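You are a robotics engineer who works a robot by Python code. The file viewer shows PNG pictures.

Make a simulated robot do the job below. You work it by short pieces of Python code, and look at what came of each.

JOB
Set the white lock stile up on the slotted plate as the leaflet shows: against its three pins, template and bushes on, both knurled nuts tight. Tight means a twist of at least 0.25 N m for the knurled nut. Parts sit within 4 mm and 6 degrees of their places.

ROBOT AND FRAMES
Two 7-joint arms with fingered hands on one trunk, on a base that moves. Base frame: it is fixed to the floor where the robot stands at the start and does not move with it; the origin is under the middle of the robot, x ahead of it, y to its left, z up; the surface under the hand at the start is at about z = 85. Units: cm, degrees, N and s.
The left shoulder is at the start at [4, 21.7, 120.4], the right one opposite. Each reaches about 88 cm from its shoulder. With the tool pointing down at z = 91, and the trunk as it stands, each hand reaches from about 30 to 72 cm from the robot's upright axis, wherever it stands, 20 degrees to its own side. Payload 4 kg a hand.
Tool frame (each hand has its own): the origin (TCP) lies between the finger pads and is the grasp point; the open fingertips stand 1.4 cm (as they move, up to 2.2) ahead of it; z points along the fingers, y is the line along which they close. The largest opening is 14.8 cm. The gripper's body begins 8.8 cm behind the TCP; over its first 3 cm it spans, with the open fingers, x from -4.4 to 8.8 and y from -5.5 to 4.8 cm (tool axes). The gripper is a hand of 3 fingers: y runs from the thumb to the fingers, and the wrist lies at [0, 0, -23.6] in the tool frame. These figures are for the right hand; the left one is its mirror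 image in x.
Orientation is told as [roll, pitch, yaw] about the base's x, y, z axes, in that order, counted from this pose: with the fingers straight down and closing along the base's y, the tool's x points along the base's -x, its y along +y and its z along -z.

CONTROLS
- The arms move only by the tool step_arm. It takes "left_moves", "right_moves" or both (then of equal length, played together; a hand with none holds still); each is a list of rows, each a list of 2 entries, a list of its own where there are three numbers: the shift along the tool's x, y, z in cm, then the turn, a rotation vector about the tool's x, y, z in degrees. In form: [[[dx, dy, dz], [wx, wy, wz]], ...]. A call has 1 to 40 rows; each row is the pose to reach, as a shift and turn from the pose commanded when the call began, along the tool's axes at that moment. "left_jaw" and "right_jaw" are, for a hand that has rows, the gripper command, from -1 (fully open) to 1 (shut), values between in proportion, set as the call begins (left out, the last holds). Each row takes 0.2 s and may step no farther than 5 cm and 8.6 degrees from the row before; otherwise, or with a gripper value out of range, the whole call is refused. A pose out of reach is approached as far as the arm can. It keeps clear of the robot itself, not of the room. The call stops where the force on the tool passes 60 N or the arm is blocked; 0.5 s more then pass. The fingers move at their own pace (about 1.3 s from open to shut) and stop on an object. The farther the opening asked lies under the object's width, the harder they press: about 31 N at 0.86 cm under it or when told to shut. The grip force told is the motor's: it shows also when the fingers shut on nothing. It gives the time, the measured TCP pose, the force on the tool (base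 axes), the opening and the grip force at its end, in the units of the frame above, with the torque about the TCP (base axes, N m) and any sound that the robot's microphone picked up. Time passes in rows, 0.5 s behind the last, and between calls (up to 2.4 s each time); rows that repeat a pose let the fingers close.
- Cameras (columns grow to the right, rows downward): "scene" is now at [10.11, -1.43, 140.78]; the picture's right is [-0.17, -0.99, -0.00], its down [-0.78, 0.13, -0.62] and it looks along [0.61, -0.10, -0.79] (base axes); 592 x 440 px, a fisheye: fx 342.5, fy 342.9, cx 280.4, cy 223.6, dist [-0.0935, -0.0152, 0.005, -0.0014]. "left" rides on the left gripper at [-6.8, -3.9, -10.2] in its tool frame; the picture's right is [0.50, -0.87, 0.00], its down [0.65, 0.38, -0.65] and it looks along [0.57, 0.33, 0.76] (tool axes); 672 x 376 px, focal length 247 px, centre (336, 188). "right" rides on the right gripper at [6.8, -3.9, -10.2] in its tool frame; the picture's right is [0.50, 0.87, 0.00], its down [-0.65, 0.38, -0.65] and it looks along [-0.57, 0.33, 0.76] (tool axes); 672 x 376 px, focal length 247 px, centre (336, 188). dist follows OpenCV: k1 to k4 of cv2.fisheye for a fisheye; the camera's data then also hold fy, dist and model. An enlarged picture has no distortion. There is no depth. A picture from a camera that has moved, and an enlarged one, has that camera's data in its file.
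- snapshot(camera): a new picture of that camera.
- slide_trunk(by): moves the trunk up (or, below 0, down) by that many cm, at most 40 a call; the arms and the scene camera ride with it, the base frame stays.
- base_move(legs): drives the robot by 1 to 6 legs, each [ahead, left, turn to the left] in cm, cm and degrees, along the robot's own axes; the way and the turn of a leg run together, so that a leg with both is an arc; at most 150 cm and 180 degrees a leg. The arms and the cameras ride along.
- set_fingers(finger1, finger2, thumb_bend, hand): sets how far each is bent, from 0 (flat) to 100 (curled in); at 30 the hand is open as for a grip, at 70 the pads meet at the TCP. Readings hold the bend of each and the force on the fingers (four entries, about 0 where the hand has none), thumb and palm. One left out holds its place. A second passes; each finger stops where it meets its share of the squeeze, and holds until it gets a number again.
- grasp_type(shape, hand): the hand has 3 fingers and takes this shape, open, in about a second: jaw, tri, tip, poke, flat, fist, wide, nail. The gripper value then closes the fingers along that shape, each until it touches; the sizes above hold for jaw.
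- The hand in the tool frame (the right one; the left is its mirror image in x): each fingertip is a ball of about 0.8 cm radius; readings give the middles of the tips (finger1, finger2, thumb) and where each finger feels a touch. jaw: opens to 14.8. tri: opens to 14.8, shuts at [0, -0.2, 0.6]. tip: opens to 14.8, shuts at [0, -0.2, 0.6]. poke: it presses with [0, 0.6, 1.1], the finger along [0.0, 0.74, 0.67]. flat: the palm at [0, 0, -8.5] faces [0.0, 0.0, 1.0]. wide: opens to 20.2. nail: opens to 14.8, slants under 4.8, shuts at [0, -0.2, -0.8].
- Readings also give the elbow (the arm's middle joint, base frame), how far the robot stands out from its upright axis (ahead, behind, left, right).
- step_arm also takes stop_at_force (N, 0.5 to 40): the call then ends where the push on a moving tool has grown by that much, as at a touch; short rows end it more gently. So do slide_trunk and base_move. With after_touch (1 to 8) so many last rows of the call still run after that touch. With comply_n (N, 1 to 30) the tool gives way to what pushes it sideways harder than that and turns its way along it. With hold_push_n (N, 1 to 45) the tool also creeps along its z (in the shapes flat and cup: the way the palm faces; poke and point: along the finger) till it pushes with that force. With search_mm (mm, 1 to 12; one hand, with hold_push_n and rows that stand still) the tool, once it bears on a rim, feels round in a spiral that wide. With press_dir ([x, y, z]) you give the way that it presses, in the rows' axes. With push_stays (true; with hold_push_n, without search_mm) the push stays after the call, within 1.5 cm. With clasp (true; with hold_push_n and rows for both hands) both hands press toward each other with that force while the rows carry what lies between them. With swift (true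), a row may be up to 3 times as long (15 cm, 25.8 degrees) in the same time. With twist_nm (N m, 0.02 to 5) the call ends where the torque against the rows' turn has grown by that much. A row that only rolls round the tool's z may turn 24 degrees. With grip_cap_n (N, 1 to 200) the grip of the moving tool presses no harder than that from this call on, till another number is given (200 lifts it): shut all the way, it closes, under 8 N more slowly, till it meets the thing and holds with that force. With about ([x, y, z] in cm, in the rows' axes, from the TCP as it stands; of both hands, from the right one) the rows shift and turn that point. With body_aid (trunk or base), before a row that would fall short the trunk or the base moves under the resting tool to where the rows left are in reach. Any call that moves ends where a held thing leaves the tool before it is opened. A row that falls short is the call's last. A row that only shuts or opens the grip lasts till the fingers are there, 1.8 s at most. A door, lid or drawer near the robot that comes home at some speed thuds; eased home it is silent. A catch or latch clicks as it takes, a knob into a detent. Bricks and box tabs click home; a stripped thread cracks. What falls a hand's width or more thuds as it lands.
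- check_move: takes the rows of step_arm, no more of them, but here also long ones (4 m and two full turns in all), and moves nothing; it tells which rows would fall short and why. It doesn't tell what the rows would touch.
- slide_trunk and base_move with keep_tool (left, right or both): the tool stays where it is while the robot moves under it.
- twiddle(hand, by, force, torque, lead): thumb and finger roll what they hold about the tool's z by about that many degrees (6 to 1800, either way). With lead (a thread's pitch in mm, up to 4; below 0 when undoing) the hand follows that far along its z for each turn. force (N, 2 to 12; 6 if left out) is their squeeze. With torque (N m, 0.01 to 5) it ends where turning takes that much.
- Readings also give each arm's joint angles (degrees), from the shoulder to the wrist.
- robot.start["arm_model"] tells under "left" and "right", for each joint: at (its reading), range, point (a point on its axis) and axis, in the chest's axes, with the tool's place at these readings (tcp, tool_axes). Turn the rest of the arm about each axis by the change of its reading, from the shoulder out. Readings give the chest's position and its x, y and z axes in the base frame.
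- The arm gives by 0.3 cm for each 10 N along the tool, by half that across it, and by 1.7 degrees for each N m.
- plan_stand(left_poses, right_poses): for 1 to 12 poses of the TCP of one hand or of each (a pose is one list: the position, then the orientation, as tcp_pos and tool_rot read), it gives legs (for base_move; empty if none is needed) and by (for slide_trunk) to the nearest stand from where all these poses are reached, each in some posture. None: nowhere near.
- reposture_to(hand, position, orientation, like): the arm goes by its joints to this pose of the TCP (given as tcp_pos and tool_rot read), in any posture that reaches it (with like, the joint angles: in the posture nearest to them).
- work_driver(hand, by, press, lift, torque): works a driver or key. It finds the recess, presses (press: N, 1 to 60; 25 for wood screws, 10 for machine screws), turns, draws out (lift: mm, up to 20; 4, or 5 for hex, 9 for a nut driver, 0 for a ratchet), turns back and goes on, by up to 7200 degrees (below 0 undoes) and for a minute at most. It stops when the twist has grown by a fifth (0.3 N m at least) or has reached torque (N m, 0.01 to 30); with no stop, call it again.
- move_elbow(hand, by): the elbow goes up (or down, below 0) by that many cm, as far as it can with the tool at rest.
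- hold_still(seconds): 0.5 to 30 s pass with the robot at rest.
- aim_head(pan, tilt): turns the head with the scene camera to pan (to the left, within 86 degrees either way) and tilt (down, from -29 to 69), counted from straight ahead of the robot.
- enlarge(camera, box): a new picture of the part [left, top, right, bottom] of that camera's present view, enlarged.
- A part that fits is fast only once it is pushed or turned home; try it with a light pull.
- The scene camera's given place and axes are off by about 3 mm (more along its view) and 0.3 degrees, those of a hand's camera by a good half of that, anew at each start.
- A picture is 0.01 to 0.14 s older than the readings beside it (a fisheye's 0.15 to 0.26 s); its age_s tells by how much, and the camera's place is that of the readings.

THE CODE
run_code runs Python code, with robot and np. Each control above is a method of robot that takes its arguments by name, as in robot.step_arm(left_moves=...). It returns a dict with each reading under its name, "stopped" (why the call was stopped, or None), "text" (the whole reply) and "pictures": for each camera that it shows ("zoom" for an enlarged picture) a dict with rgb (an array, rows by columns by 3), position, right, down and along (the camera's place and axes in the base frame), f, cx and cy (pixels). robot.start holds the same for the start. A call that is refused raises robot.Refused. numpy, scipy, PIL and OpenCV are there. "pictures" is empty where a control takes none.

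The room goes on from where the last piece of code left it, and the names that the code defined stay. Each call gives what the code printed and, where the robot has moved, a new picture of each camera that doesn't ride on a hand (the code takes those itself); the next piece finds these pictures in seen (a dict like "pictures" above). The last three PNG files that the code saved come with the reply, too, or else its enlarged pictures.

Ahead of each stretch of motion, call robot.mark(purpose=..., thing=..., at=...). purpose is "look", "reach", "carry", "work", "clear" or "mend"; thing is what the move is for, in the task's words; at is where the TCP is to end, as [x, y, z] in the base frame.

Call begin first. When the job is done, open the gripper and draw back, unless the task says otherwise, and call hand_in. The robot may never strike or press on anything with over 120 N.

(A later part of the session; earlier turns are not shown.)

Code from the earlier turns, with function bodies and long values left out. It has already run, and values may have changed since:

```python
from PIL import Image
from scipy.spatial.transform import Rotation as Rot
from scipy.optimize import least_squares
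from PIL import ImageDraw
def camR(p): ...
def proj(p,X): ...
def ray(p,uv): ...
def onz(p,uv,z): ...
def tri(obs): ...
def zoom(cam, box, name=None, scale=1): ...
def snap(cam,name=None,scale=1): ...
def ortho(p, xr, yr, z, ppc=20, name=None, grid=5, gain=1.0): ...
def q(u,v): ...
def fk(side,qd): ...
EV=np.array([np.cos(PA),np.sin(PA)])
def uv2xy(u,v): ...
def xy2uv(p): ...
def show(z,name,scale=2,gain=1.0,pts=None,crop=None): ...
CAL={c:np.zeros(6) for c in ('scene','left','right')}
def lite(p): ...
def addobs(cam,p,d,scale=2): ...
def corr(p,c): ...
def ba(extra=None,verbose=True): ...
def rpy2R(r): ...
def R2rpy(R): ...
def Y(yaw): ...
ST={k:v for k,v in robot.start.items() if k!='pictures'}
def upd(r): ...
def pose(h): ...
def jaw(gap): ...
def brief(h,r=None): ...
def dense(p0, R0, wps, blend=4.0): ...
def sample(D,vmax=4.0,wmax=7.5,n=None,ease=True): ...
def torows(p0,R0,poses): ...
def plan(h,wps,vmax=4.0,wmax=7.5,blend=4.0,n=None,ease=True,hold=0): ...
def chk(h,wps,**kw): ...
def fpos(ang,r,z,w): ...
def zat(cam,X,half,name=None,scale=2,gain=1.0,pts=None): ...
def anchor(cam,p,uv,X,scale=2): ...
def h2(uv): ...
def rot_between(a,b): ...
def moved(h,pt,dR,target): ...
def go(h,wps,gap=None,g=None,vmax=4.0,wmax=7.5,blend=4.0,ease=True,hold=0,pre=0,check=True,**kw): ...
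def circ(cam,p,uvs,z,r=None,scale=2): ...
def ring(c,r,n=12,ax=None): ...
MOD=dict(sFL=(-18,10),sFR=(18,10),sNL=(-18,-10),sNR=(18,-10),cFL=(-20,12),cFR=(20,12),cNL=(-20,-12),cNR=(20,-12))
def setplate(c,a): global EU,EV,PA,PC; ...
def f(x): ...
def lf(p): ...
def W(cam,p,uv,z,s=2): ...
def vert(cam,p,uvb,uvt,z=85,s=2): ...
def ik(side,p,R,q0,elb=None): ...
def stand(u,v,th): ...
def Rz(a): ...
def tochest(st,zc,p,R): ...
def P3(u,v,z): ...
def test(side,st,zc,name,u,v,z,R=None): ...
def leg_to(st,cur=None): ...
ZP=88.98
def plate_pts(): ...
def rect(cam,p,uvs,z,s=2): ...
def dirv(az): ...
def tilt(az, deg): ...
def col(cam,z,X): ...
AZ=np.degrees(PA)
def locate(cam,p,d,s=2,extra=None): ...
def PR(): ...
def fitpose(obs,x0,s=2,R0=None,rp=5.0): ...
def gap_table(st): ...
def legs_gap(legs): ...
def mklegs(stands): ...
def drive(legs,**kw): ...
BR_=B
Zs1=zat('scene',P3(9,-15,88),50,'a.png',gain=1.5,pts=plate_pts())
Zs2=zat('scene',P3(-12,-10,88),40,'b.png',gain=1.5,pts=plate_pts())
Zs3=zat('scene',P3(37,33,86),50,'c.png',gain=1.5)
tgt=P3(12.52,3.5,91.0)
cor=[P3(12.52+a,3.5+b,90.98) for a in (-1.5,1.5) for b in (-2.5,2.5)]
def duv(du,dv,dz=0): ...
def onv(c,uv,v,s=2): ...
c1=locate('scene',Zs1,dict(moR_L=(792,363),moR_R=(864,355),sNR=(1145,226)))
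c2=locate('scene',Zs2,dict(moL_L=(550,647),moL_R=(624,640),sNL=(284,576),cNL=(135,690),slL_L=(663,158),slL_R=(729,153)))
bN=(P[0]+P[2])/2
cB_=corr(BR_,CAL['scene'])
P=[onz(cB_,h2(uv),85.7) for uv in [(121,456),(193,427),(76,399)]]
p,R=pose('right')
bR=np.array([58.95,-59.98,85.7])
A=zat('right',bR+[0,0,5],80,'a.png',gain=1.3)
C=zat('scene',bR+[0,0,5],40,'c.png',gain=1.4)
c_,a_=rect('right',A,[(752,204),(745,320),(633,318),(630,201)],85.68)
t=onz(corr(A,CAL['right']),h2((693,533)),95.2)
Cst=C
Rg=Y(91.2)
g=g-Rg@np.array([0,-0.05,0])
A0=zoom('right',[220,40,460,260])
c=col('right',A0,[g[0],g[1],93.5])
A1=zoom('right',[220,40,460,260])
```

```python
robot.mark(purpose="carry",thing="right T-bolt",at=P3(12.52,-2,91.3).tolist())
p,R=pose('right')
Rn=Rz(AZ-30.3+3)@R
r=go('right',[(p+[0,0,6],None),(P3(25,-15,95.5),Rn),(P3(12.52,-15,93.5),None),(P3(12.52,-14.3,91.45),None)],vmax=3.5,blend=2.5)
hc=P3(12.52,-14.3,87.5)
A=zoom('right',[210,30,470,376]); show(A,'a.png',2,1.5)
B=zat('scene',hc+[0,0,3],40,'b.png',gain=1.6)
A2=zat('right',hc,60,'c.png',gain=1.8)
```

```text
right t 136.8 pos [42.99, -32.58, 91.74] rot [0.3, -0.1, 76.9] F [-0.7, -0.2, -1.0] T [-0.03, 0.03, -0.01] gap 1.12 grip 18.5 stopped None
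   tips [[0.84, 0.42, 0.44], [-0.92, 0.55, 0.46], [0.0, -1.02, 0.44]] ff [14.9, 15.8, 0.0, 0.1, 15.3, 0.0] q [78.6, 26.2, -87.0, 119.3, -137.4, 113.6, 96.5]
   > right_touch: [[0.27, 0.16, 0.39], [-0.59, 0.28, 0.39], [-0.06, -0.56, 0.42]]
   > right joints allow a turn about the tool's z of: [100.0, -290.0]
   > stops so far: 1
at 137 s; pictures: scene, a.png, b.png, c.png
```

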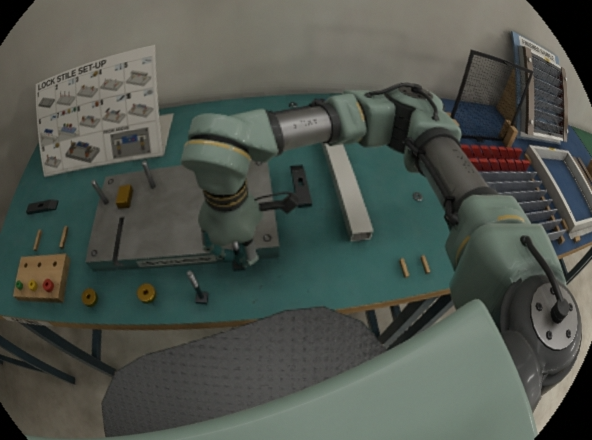

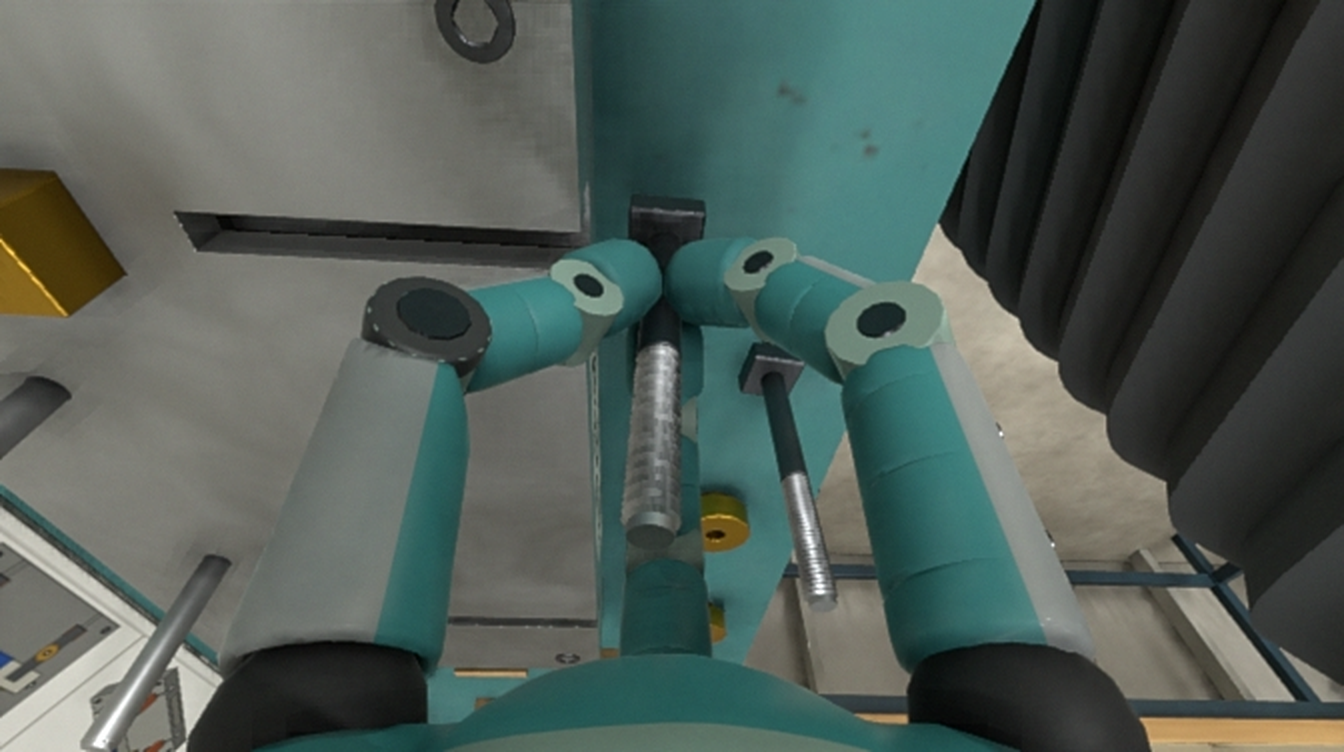

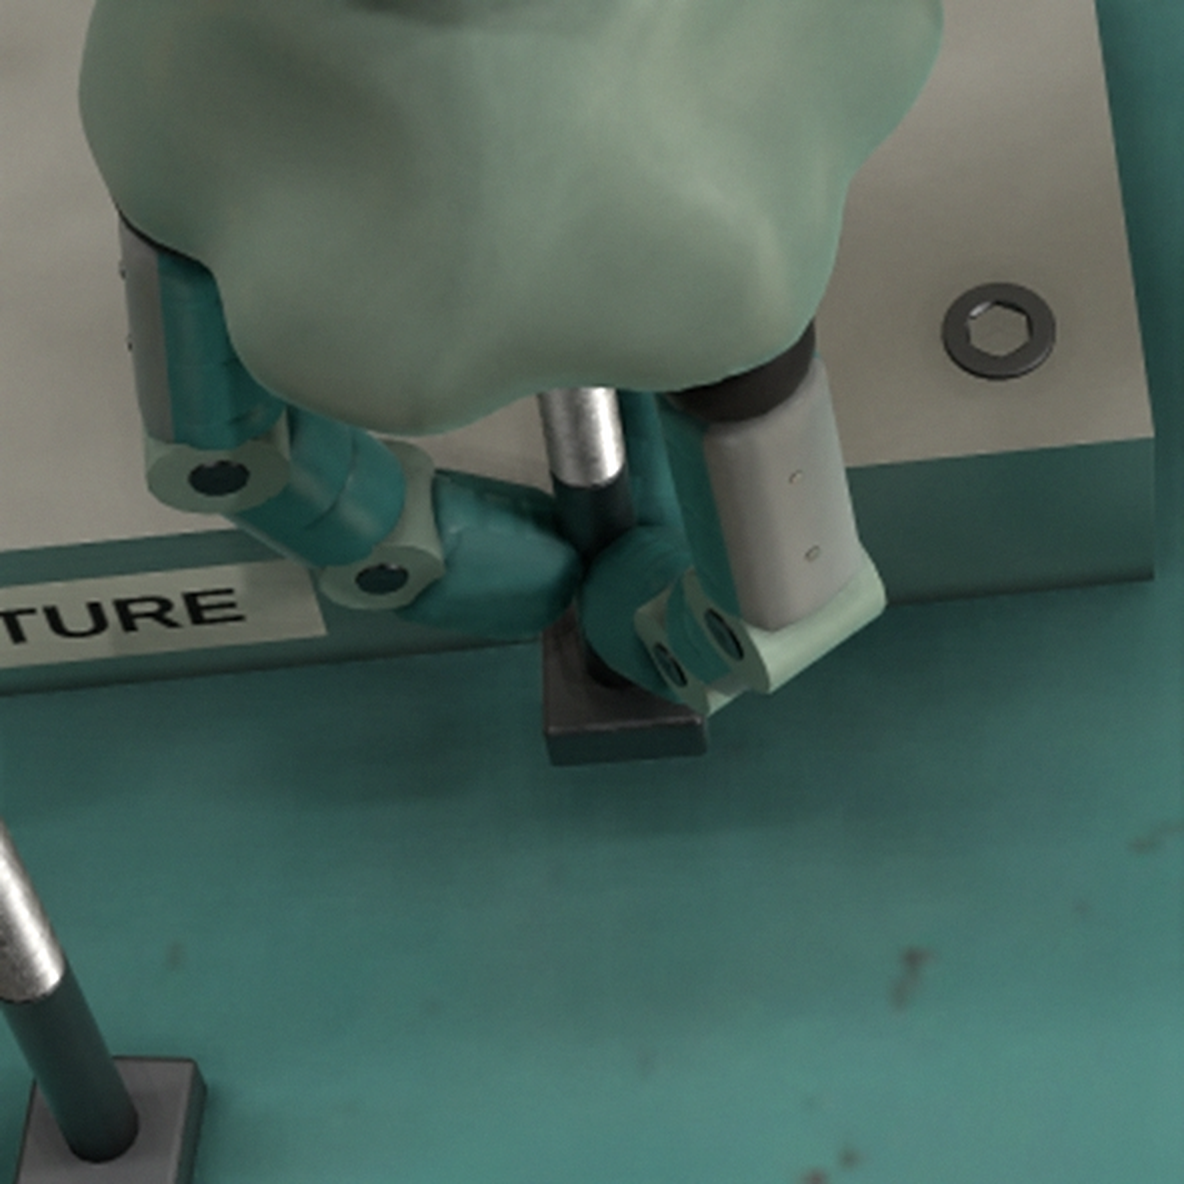

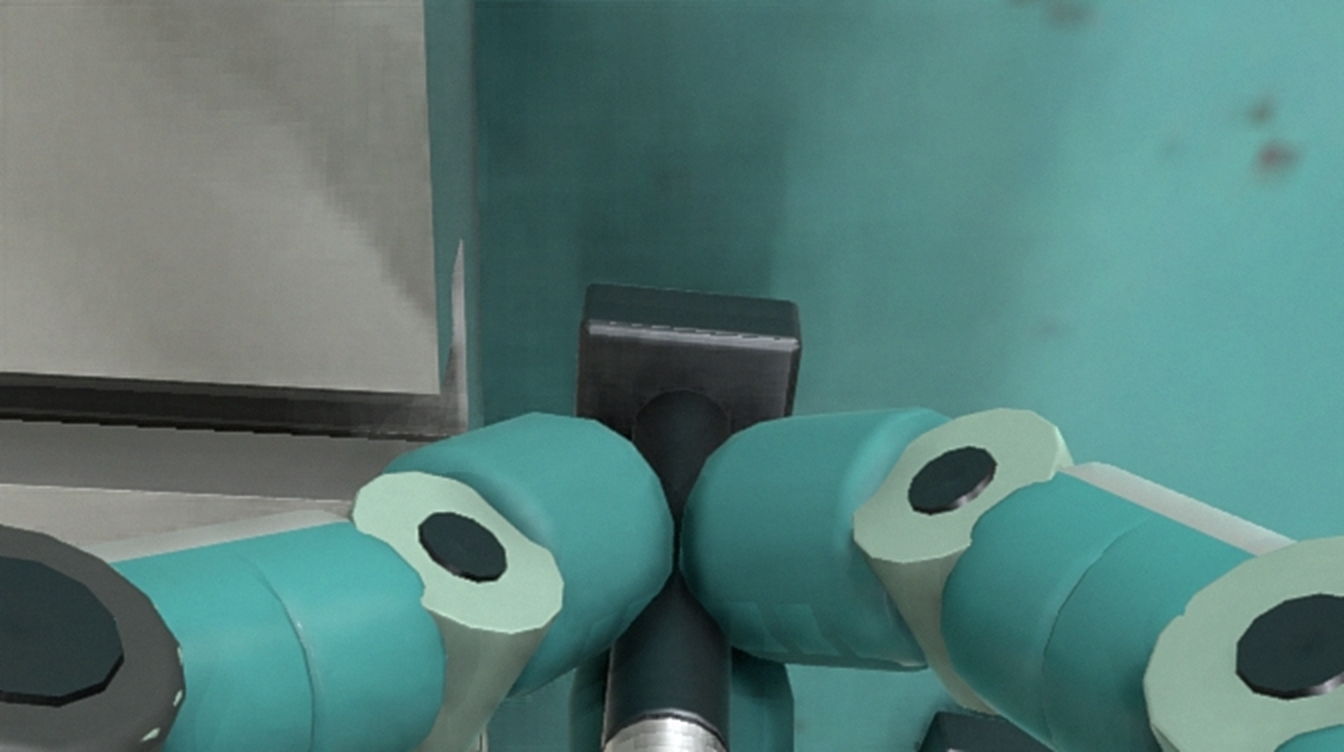

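```python
def fitpose(obs,x0,s=2,R0=None,rp=5.0,lines=()):
    R0=PR() if R0 is None else R0
    def f(x):
        R=Rot.from_rotvec(np.radians(x[3:])).as_matrix()@R0; res=[]
        for c,m,uv in obs:
            X=x[:3]+R@np.array(m,float); o,d=ray(c,(uv[0]/s,uv[1]/s)); e=(X-o)-d*((X-o)@d); res.append(e/0.03)
        for c,m,a,uv in lines:
            X=x[:3]+R@np.array(m,float); o,d=ray(c,(uv[0]/s,uv[1]/s)); n=np.cross(d,R@np.array(a,float)); n/=np.linalg.norm(n); res.append(n*((X-o)@n)/0.03)
        return np.concatenate(res+[x[3:]/rp])
    r=least_squares(f,[*x0,0,0,0]); R=Rot.from_rotvec(np.radians(r.x[3:])).as_matrix()@R0
    print('  fit uv',xy2uv(r.x),'z',r.x[2].round(2),'rot(u,v,z)',(PR().T@r.x[3:]).round(2),'res',(np.linalg.norm(r.fun[:-3].reshape(-1,3),axis=1)*0.03).round(2)); return r.x[:3],R
def same(c,p):
    # carry a located camera pose over to another enlargement of the same view
    o=dict(p); 
    for k in ('position','right','down','along'): o[k]=c[k]
    return o
cR=locate('right',A,dict(slR_R=(172,211),slR_L=(196,251),moR_R=(581,231),sNR=(475,20)))
cR2=same(cR,A2); print(proj(cR2,[P3(*MOD['moR_R'],ZP),P3(13.72,-12,86.7)])*2)
cS=locate('scene',B,dict(sNR=(999,331),cNR=(1154,436)))
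e=1.08
X,Rk=fitpose([(cR2,(e,e,.02),(588,284)),(cR2,(e,-e,.02),(797,301)),(cR2,(e,e,.68),(582,319)),(cR2,(e,-e,.68),(801,342)),(cR,(0,0,10.2),(651,529)),
 (cS,(-e,-e,.68),(545,730)),(cS,(e,-e,.68),(705,719)),(cS,(-e,-e,.02),(551,767)),(cS,(e,-e,.02),(707,754))],P3(12.5,-14.3,87),lines=[(cS,(0,0,0),(0,0,1),(578,395))])
```

```text
locate right [-0.02 -0.07 -0.01  0.01  0.03  0.05] res 0.027
[[439.289 393.114]
 [462.099 230.436]]
  locate scene [ 0.01  0.   -0.   -0.    0.01 -0.01] res 0.004
  fit uv [ 12.36  -14.287] z 87.32 rot(u,v,z) [-1.54  1.25 -2.37] res [0.06 0.06 0.07 0.07 0.15 0.12 0.15 0.06 0.   0.09]
at 137 s; pictures: none, as the robot has not moved
```

```python
for hh in (0.7,0.8,0.9):
  for LL in (10.0,10.2,10.4):
    print(hh,LL,end='')
    X,Rk=fitpose([(cR2,(e,e,.02),(588,284)),(cR2,(e,-e,.02),(797,301)),(cR2,(e,e,hh-.02),(582,319)),(cR2,(e,-e,hh-.02),(801,342)),(cR,(0,0,LL),(651,529)),
 (cS,(-e,-e,hh-.02),(545,730)),(cS,(e,-e,hh-.02),(705,719)),(cS,(-e,-e,.02),(551,767)),(cS,(e,-e,.02),(707,754))],P3(12.5,-14.3,87),lines=[(cS,(0,0,0),(0,0,1),(578,395))])
print(vert('scene',Cst,(456,906),(465,873)),vert('scene',Zs1,(463,981),(458,957)))
B2=zat('scene',P3(12.5,-13,88),90,'a.png',gain=1.5,pts=plate_pts())
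```

```text
0.7 10.0  fit uv [ 12.385 -14.3  ] z 87.38 rot(u,v,z) [-1.58  0.67 -2.45] res [0.05 0.07 0.05 0.04 0.07 0.11 0.13 0.07 0.03 0.04]
0.7 10.2  fit uv [ 12.36  -14.287] z 87.32 rot(u,v,z) [-1.54  1.25 -2.37] res [0.06 0.06 0.07 0.07 0.15 0.12 0.15 0.06 0.   0.09]
0.7 10.4  fit uv [ 12.336 -14.276] z 87.26 rot(u,v,z) [-1.51  1.84 -2.28] res [0.07 0.06 0.09 0.1  0.22 0.14 0.18 0.05 0.03 0.15]
0.8 10.0  fit uv [ 12.389 -14.304] z 87.35 rot(u,v,z) [-1.58  0.55 -2.46] res [0.04 0.05 0.04 0.01 0.05 0.08 0.09 0.05 0.02 0.03]
0.8 10.2  fit uv [ 12.365 -14.291] z 87.28 rot(u,v,z) [-1.54  1.12 -2.39] res [0.06 0.05 0.06 0.04 0.13 0.09 0.12 0.04 0.02 0.08]
0.8 10.4  fit uv [ 12.34  -14.279] z 87.22 rot(u,v,z) [-1.51  1.71 -2.31] res [0.07 0.05 0.07 0.07 0.2  0.11 0.15 0.03 0.05 0.13]
0.9 10.0  fit uv [ 12.394 -14.308] z 87.31 rot(u,v,z) [-1.57  0.45 -2.47] res [0.04 0.04 0.04 0.02 0.03 0.05 0.06 0.03 0.04 0.02]
0.9 10.2  fit uv [ 12.369 -14.295] z 87.25 rot(u,v,z) [-1.53  1.01 -2.41] res [0.06 0.03 0.05 0.03 0.11 0.06 0.09 0.01 0.04 0.07]
0.9 10.4  fit uv [ 12.344 -14.283] z 87.19 rot(u,v,z) [-1.5   1.59 -2.33] res [0.07 0.04 0.06 0.05 0.18 0.08 0.12 0.02 0.07 0.12]
(array([42.42, -6.55]), np.float64(85.87)) (array([  5.7 , -20.54]), np.float64(85.89))
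at 137 s; pictures: a.png
```

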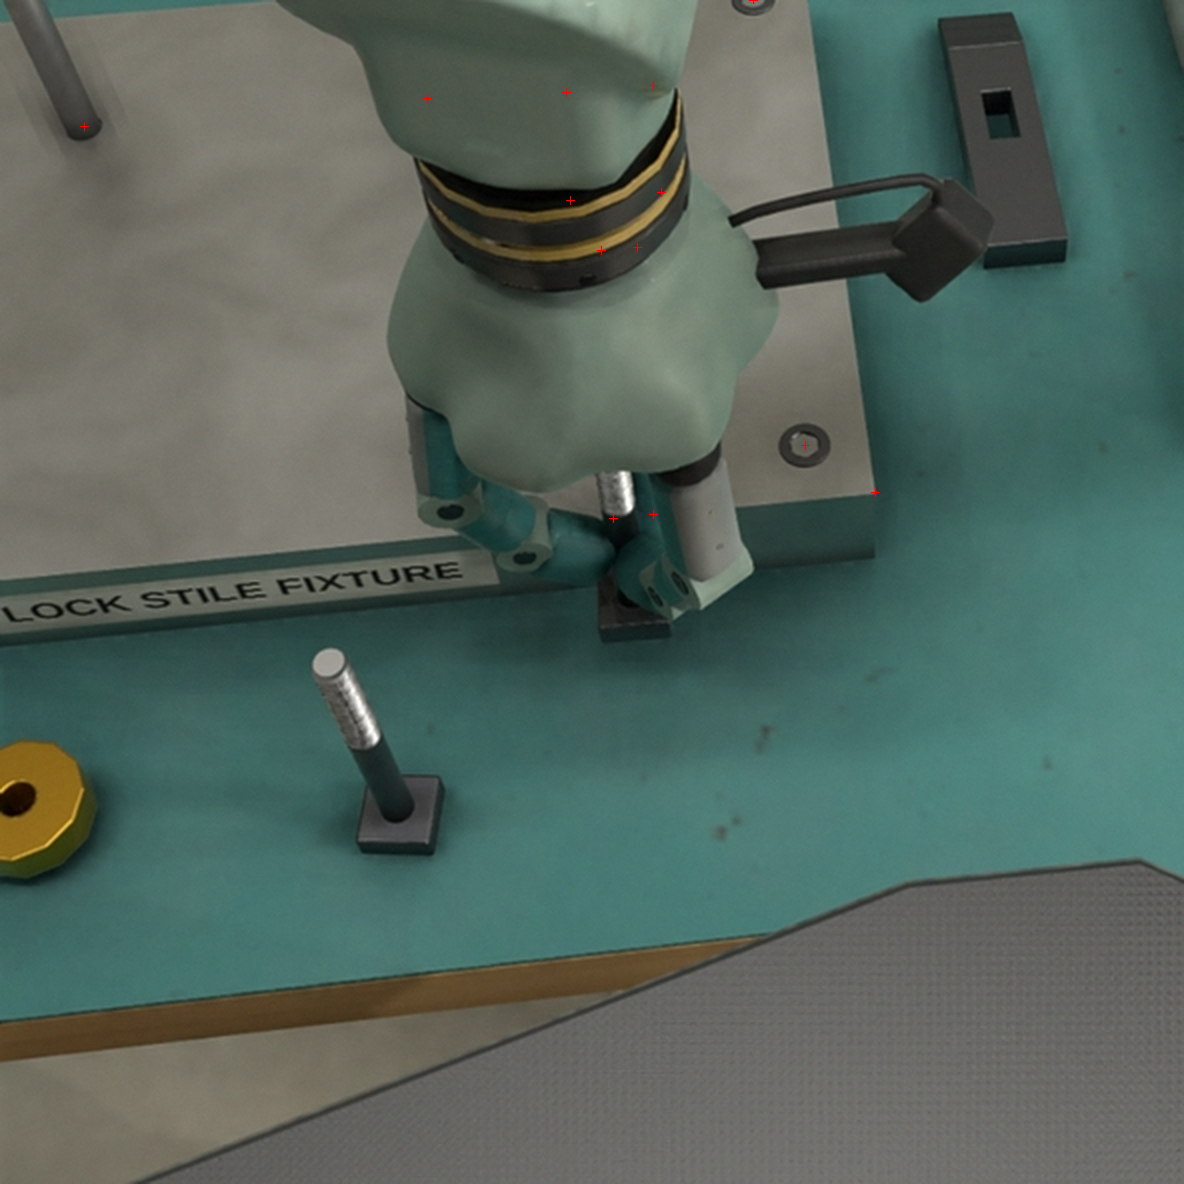

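```python
hh,LL=0.9,10.0
X,Rk=fitpose([(cR2,(e,e,.02),(588,284)),(cR2,(e,-e,.02),(797,301)),(cR2,(e,e,hh-.02),(582,319)),(cR2,(e,-e,hh-.02),(801,342)),(cR,(0,0,LL),(651,529)),
 (cS,(-e,-e,hh-.02),(545,730)),(cS,(e,-e,hh-.02),(705,719)),(cS,(-e,-e,.02),(551,767)),(cS,(e,-e,.02),(707,754))],P3(12.5,-14.3,87),lines=[(cS,(0,0,0),(0,0,1),(578,395))])
pn,Rn=moved('right',X,PR()@Rk.T,P3(12.52,-13.5,86.77))
r=go('right',[(pn,Rn)],vmax=0.4,wmax=1.2)
def over(c,p,name,pts=None,segs=None,gain=1.5,scale=2):
    im=np.clip(p['rgb']*float(gain),0,255).astype(np.uint8)
    I=Image.fromarray(im).resize((im.shape[1]*scale,im.shape[0]*scale),Image.LANCZOS); d=ImageDraw.Draw(I)
    if pts is not None:
        for u,v in proj(c,pts)*scale: d.line([(u-4,v),(u+4,v)],fill=(255,0,0)); d.line([(u,v-4),(u,v+4)],fill=(255,0,0))
    I.save(name)
A=zoom('right',[210,30,470,376]); show(A,'a.png',2,1.5)
B=zat('scene',hc+[0,0,1.5],40,'b.png',gain=1.7)
A2=zat('right',hc,60,'c.png',gain=1.8)
```

```text
fit uv [ 12.394 -14.308] z 87.31 rot(u,v,z) [-1.57  0.45 -2.47] res [0.04 0.04 0.04 0.02 0.03 0.05 0.06 0.03 0.04 0.02]
right t 138.9 pos [43.62, -32.27, 91.22] rot [-1.3, -0.4, 79.3] F [-0.1, 0.6, -0.9] T [-0.01, 0.0, 0.04] gap 1.12 grip 18.6 stopped None
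   tips [[0.84, 0.42, 0.44], [-0.92, 0.55, 0.46], [0.0, -1.02, 0.44]] ff [15.0, 15.8, 0.1, 0.1, 15.3, 0.1] q [79.1, 26.2, -88.6, 118.9, -138.7, 112.8, 94.6]
   > right_touch: [[0.3, 0.21, 0.37], [-0.47, 0.15, 0.4], [-0.09, -0.48, 0.4]]
   > right joints allow a turn about the tool's z of: [100.0, -290.0]
   > stops so far: 1
at 139 s; pictures: scene, a.png, b.png, c.png
```

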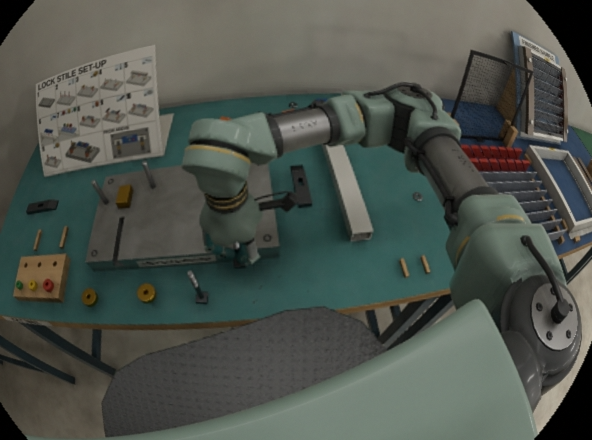

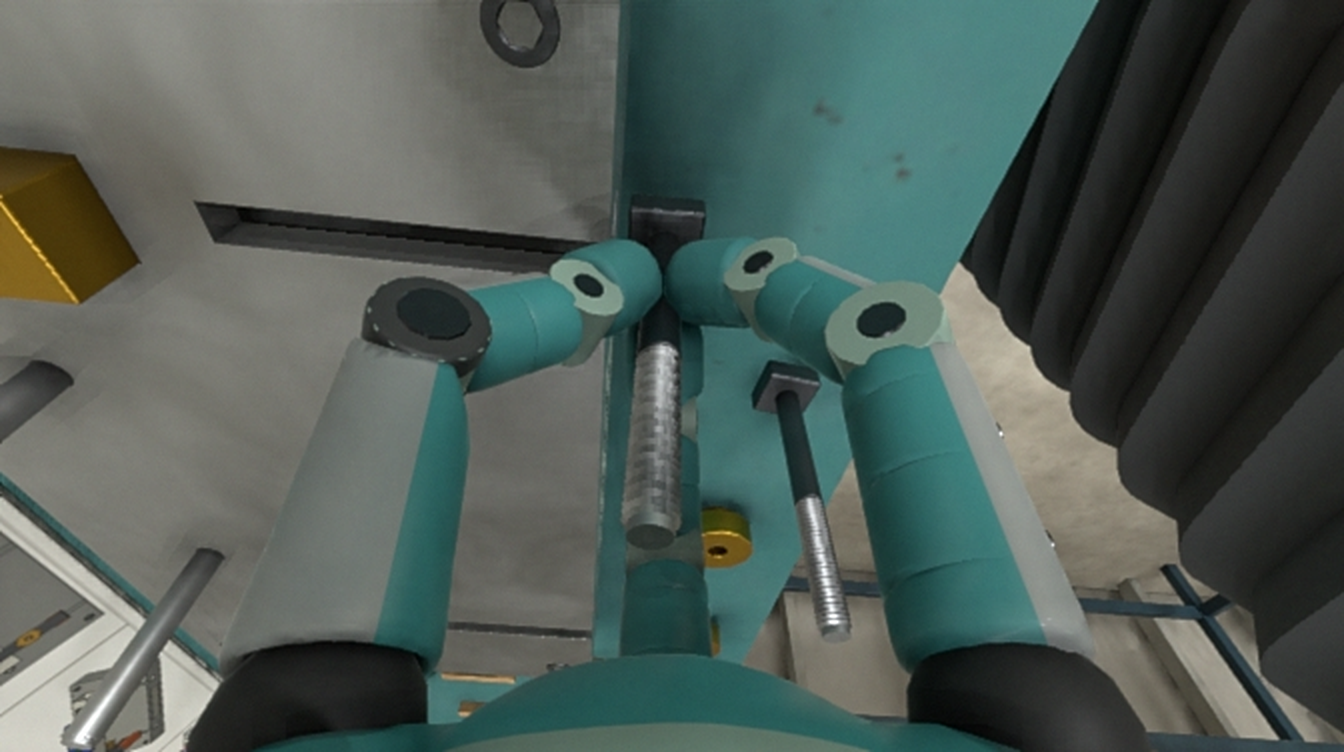

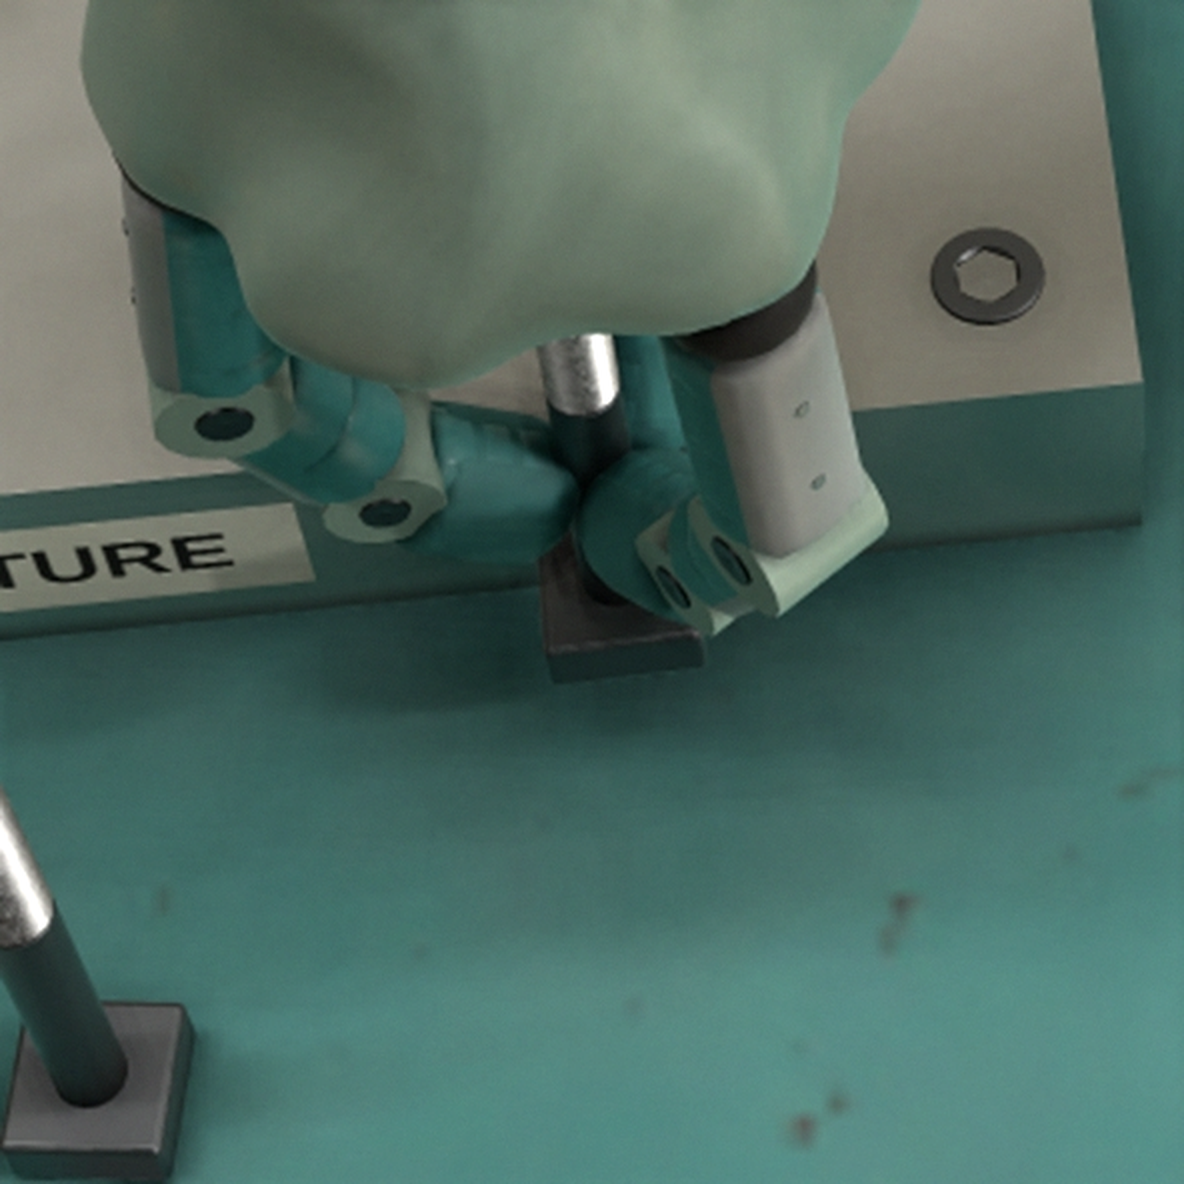

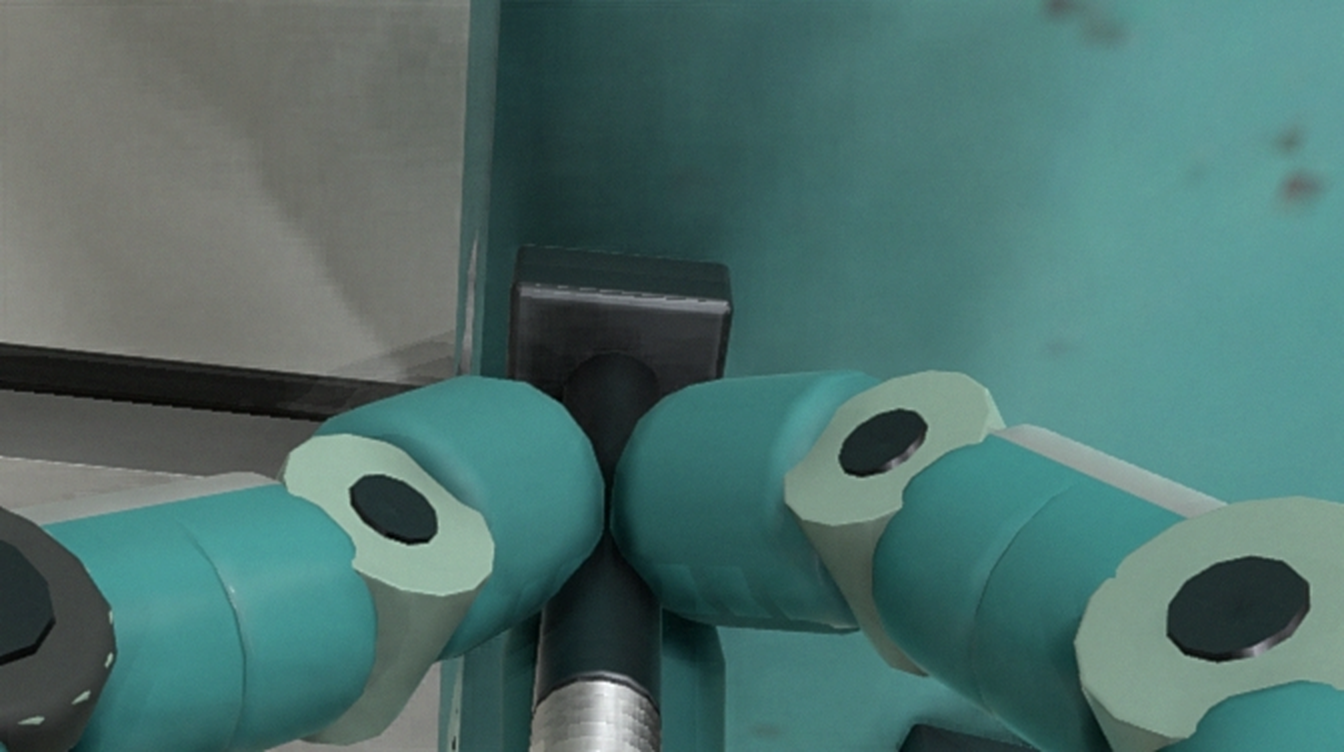

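```python
cR=locate('right',A,dict(slR_R=(193,201),slR_L=(214,242),sNR=(519,25)))
cR2=same(cR,A2); print(proj(cR2,[P3(13.72,-12,86.7)])*2)
cS=locate('scene',B,dict(sNR=(987.5,275),cNR=(1143,380)))
X,Rk=fitpose([(cR2,(e,e,.02),(519,246)),(cR2,(e,-e,.02),(728,264)),(cR2,(e,e,hh-.02),(513,282)),(cR2,(e,-e,hh-.02),(732,305)),(cR,(0,0,LL),(651,529)),
 (cS,(-e,-e,hh-.02),(548,650)),(cS,(e,-e,hh-.02),(702,634)),(cS,(-e,-e,.02),(553,685)),(cS,(e,-e,.02),(704,667))],P3(12.5,-13.5,87),lines=[(cS,(0,0,0),(0,0,1),(576,342))])
```

```text
locate right [-0.1  -0.09  0.    0.02 -0.    0.  ] res 0.016
[[474.821 222.591]]
  locate scene [ 0.01  0.01  0.   -0.02  0.01 -0.  ] res 0.004
  fit uv [ 12.482 -13.526] z 86.73 rot(u,v,z) [ 0.08 -0.12  0.09] res [0.02 0.03 0.02 0.02 0.02 0.04 0.03 0.04 0.05 0.  ]
at 139 s; pictures: none, as the robot has not moved
```

```python
p,R=pose('right')
r=go('right',[(p+duv(0.04,0.15,0.05),None),(p+duv(0.04,11.55,0.05),None)],vmax=0.45,blend=0.05,ease=False,stop_at_force=3)
print(xy2uv(ST['right_tcp_pos']))
A=zoom('right',[210,30,470,376]); show(A,'a.png',2,1.5)
B=zat('scene',P3(12.5,xy2uv(ST['right_tcp_pos'])[1],90),45,'b.png',gain=1.6)
```

```text
right t 144.5 pos [54.8, -29.7, 91.31] rot [-1.3, -0.2, 79.3] F [-0.7, 0.7, -1.5] T [0.02, -0.03, -0.02] gap 1.12 grip 18.7 stopped None
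   tips [[0.84, 0.42, 0.44], [-0.92, 0.55, 0.46], [0.0, -1.02, 0.44]] ff [14.8, 16.1, 0.0, 0.1, 15.5, 0.0] q [82.0, 26.2, -89.0, 95.6, -132.9, 106.9, 74.6]
   > right_touch: [[0.32, 0.28, 0.37], [-0.55, 0.19, 0.33], [0.01, -0.44, 0.39]]
   > right joints allow a turn about the tool's z of: [120.0, -260.0]
   > stops so far: 1
[12.539 -2.217]
at 145 s; pictures: scene, a.png, b.png
```

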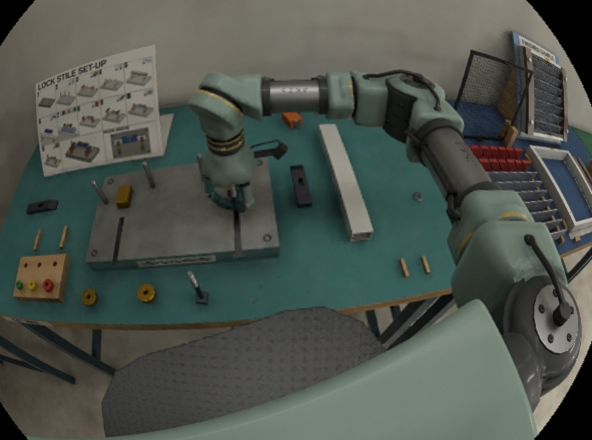

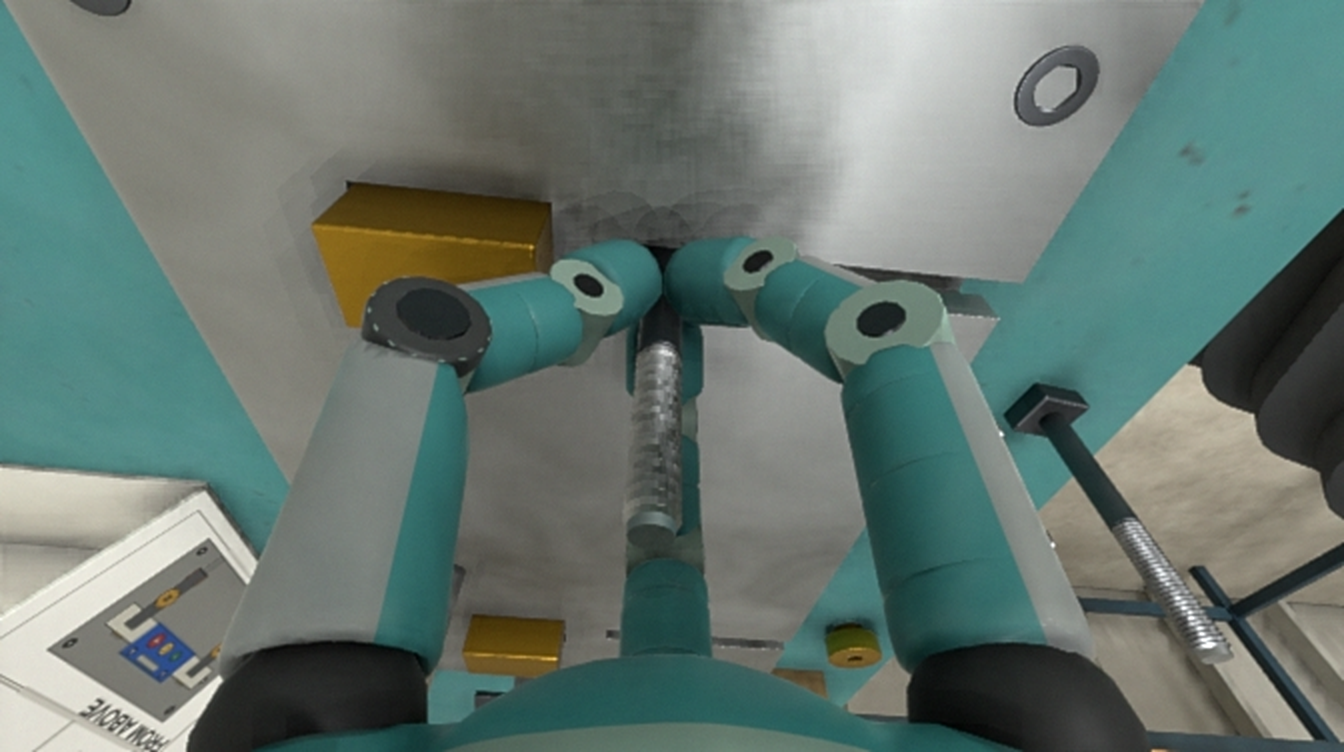

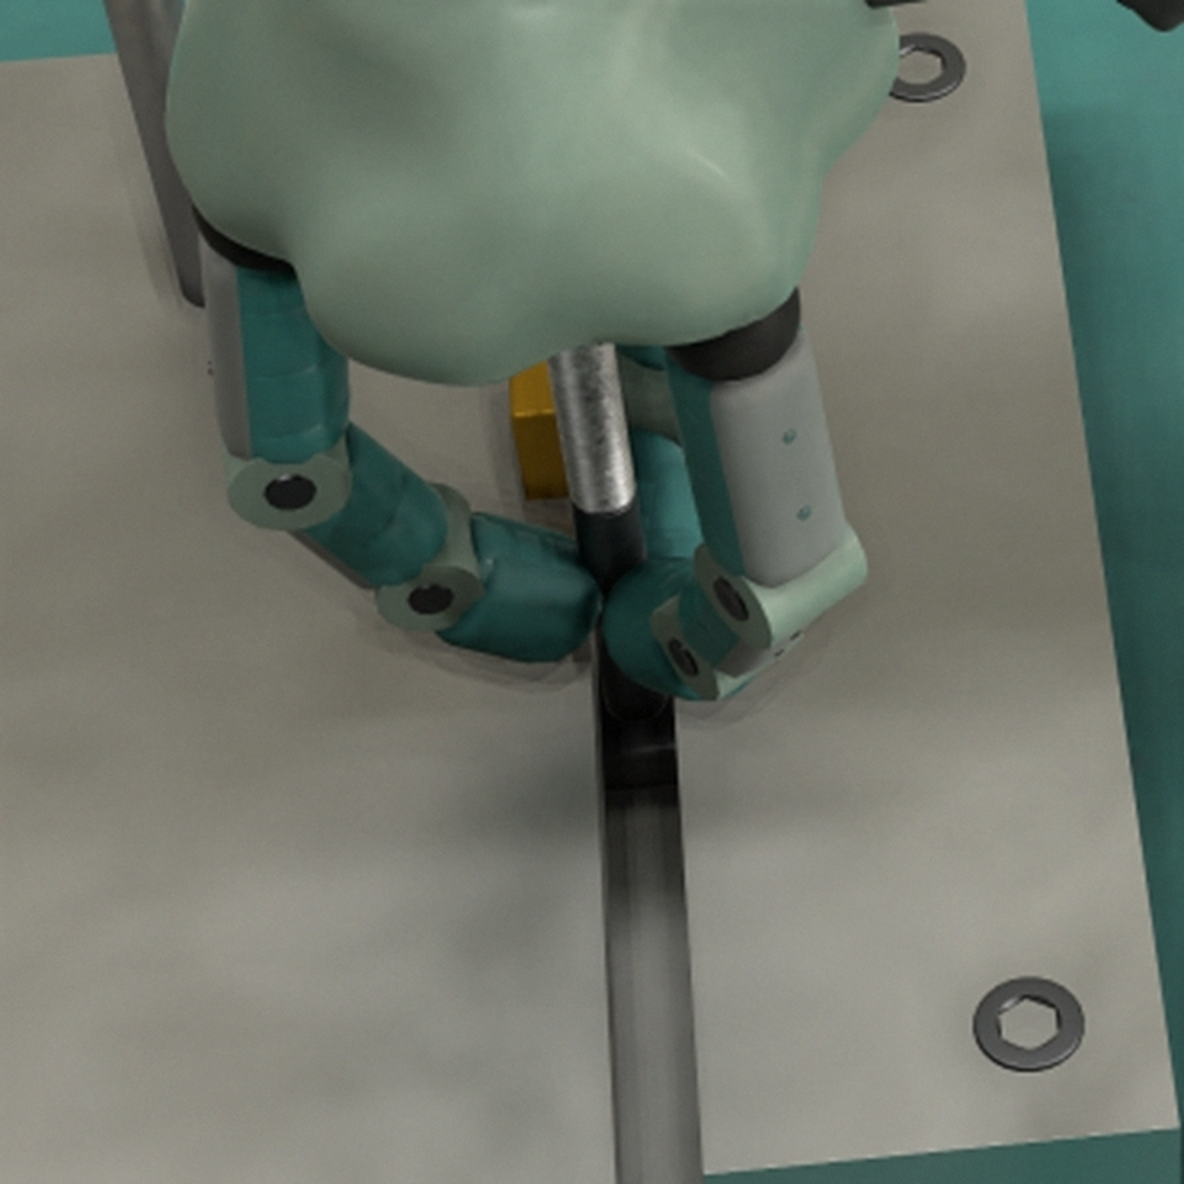

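```python
cS=locate('scene',B,dict(sNR=(1029,1024),cNR=(1180,1127),moR_R=(703,1173)))
print(xy2uv(onz(cS,h2((642,750)),87.63))+[0,1.08], xy2uv(onz(cS,h2((637,718)),87.65))+[0,0.5])
cR=locate('right',A,dict(sNR=(1056,86),moR_R=(1024,282),moR_L=(1000,318)))
print(xy2uv(onz(cR,h2((651,529)),96.78)))
```

```text
locate scene [ 0.02  0.01  0.   -0.01  0.02 -0.02] res 0.009
[12.504 -2.192] [12.454 -2.144]
  locate right [-0.02 -0.04 -0.07 -0.01  0.03 -0.02] res 0.027
[12.318 -2.105]
at 145 s; pictures: none, as the robot has not moved
```

```python
p,R=pose('right')
r=go('right',[(p+duv(0.03,0.14,-0.04),None)],ease=False)
P=[onz(corr(Zs3,CAL['scene']),h2(uv),88.0) for uv in [(528,817),(693,804)]]+[onz(corr(Cst,CAL['scene']),h2(uv),88.0) for uv in [(64,1035),(343,1003)]]
print([xy2uv(x) for x in P]); cs=np.mean(P,0); ax=(P[0]+P[1]-P[2]-P[3])/2; azs=np.degrees(np.arctan2(ax[1],ax[0])); print(cs,xy2uv(cs),np.linalg.norm(ax),azs)
robot.mark(purpose="clear",thing="right T-bolt",at=(p+[0,0,9]).tolist())
p,R=pose('right')
r=go('right',[(p+[0,0,8.5],None)],gap=2.7,pre=1,vmax=3)
def go2(wl,wr,gl=None,gr=None,vmax=4.0,wmax=7.5,blend=4.0,**kw):
    n=max(len(plan('left',wl,vmax,wmax,blend)),len(plan('right',wr,vmax,wmax,blend)))
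    a=dict(left_moves=plan('left',wl,vmax,wmax,blend,n),right_moves=plan('right',wr,vmax,wmax,blend,n))
    t=robot.check_move(**a)['text']
    if 'fall short' in t: raise RuntimeError(t)
    if gl is not None: a['left_jaw']=jaw(gl)
    if gr is not None: a['right_jaw']=jaw(gr)
    r=upd(robot.step_arm(**a,**kw)); brief('left',r); brief('right',r); return r
Rs=Y(azs); pgs=np.array([cs[0],cs[1],87.3])+0.9*dirv(azs+90)
bN=P3(4.97,-19.3,85.9)
robot.mark(purpose="reach",thing="second T-bolt (left hand) and stile (right hand)",at=[bN[0],bN[1],89.5])
r=go2([([bN[0],bN[1],103],Y(126.1)),([bN[0],bN[1],97.6],None)],[(P3(20,1,101),None),(pgs+[0,0,10],Rs)],gl=3.2,gr=10)
A=zat('left',bN+[0,0,5],80,'a.png',gain=1.2)
B=zat('scene',P3(12.5,-2,92),45,'b.png',gain=1.5,pts=[P3(12.52,-2,96.72)])
C=snap('right'); show(C,'c.png',2,1.2); Cstile=C
```

```text
right t 145.0 pos [55.04, -29.65, 91.18] rot [-1.3, -0.2, 79.3] F [-0.3, 0.4, -0.5] T [-0.01, 0.04, -0.01] gap 1.12 grip 18.8 stopped None
   tips [[0.84, 0.42, 0.44], [-0.92, 0.55, 0.46], [0.0, -1.02, 0.44]] ff [15.0, 16.3, 0.1, 0.0, 15.2, 0.0] q [82.0, 26.2, -89.0, 95.2, -132.9, 106.8, 74.4]
   > right_touch: [[0.3, 0.17, 0.36], [-0.49, 0.34, 0.41], [-0.04, -0.53, 0.38]]
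   > right joints allow a turn about the tool's z of: [120.0, -260.0]
   > stops so far: 1
[array([34.259, 23.852]), array([38.635, 23.886]), array([ 34.416, -10.217]), array([ 38.789, -10.134])]
[ 69.141 -50.955  88.   ] [36.525  6.847] 34.04450695582313 13.570516435523475
right t 148.0 pos [54.99, -29.66, 99.82] rot [-1.4, -0.4, 79.3] F [0.1, -0.2, -1.1] T [0.02, 0.0, 0.01] gap 2.76 grip 0.0 stopped None
   tips [[1.95, 1.13, 0.47], [-1.77, 1.07, 0.53], [0.07, -2.18, 0.65]] ff [0.0, 0.1, 0.0, 0.0, 0.0, 0.0] q [91.4, 26.4, -87.4, 96.3, -127.6, 113.8, 71.4]
   > right joints allow a turn about the tool's z of: [120.0, -250.0]
   > stops so far: 1
left t 152.9 pos [36.47, -26.22, 97.58] rot [-0.1, -0.5, 125.8] F [0.1, -0.7, 0.7] T [0.01, 0.02, 0.02] gap 3.24 grip 0.1 stopped None
   tips [[-2.05, 1.21, 0.67], [2.06, 1.15, 0.59], [-0.01, -2.39, 0.61]] ff [0.0, 0.0, 0.0, 0.1, 0.0, 0.0] q [81.4, 15.9, -79.6, 120.4, -138.2, 126.6, 66.1]
   > left joints allow a turn about the tool's z of: [260.0, -120.0]
   > right joints allow a turn about the tool's z of: [90.0, -280.0]
   > stops so far: 1
right t 152.9 pos [69.11, -49.99, 97.17] rot [-0.2, 0.2, 14.0] F [0.6, 0.5, 0.3] T [0.0, -0.02, 0.02] gap 9.9 grip 0.1 stopped None
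   tips [[5.0, 2.96, 0.72], [-4.99, 2.91, 0.61], [-0.02, -5.88, 0.54]] ff [0.0, 0.0, 0.0, 0.0, 0.1, 0.0] q [85.7, 50.9, -82.7, 86.2, -131.4, 115.1, 101.3]
   > left joints allow a turn about the tool's z of: [260.0, -120.0]
   > right joints allow a turn about the tool's z of: [90.0, -280.0]
   > stops so far: 1
at 153 s; pictures: scene, a.png, b.png, c.png
```

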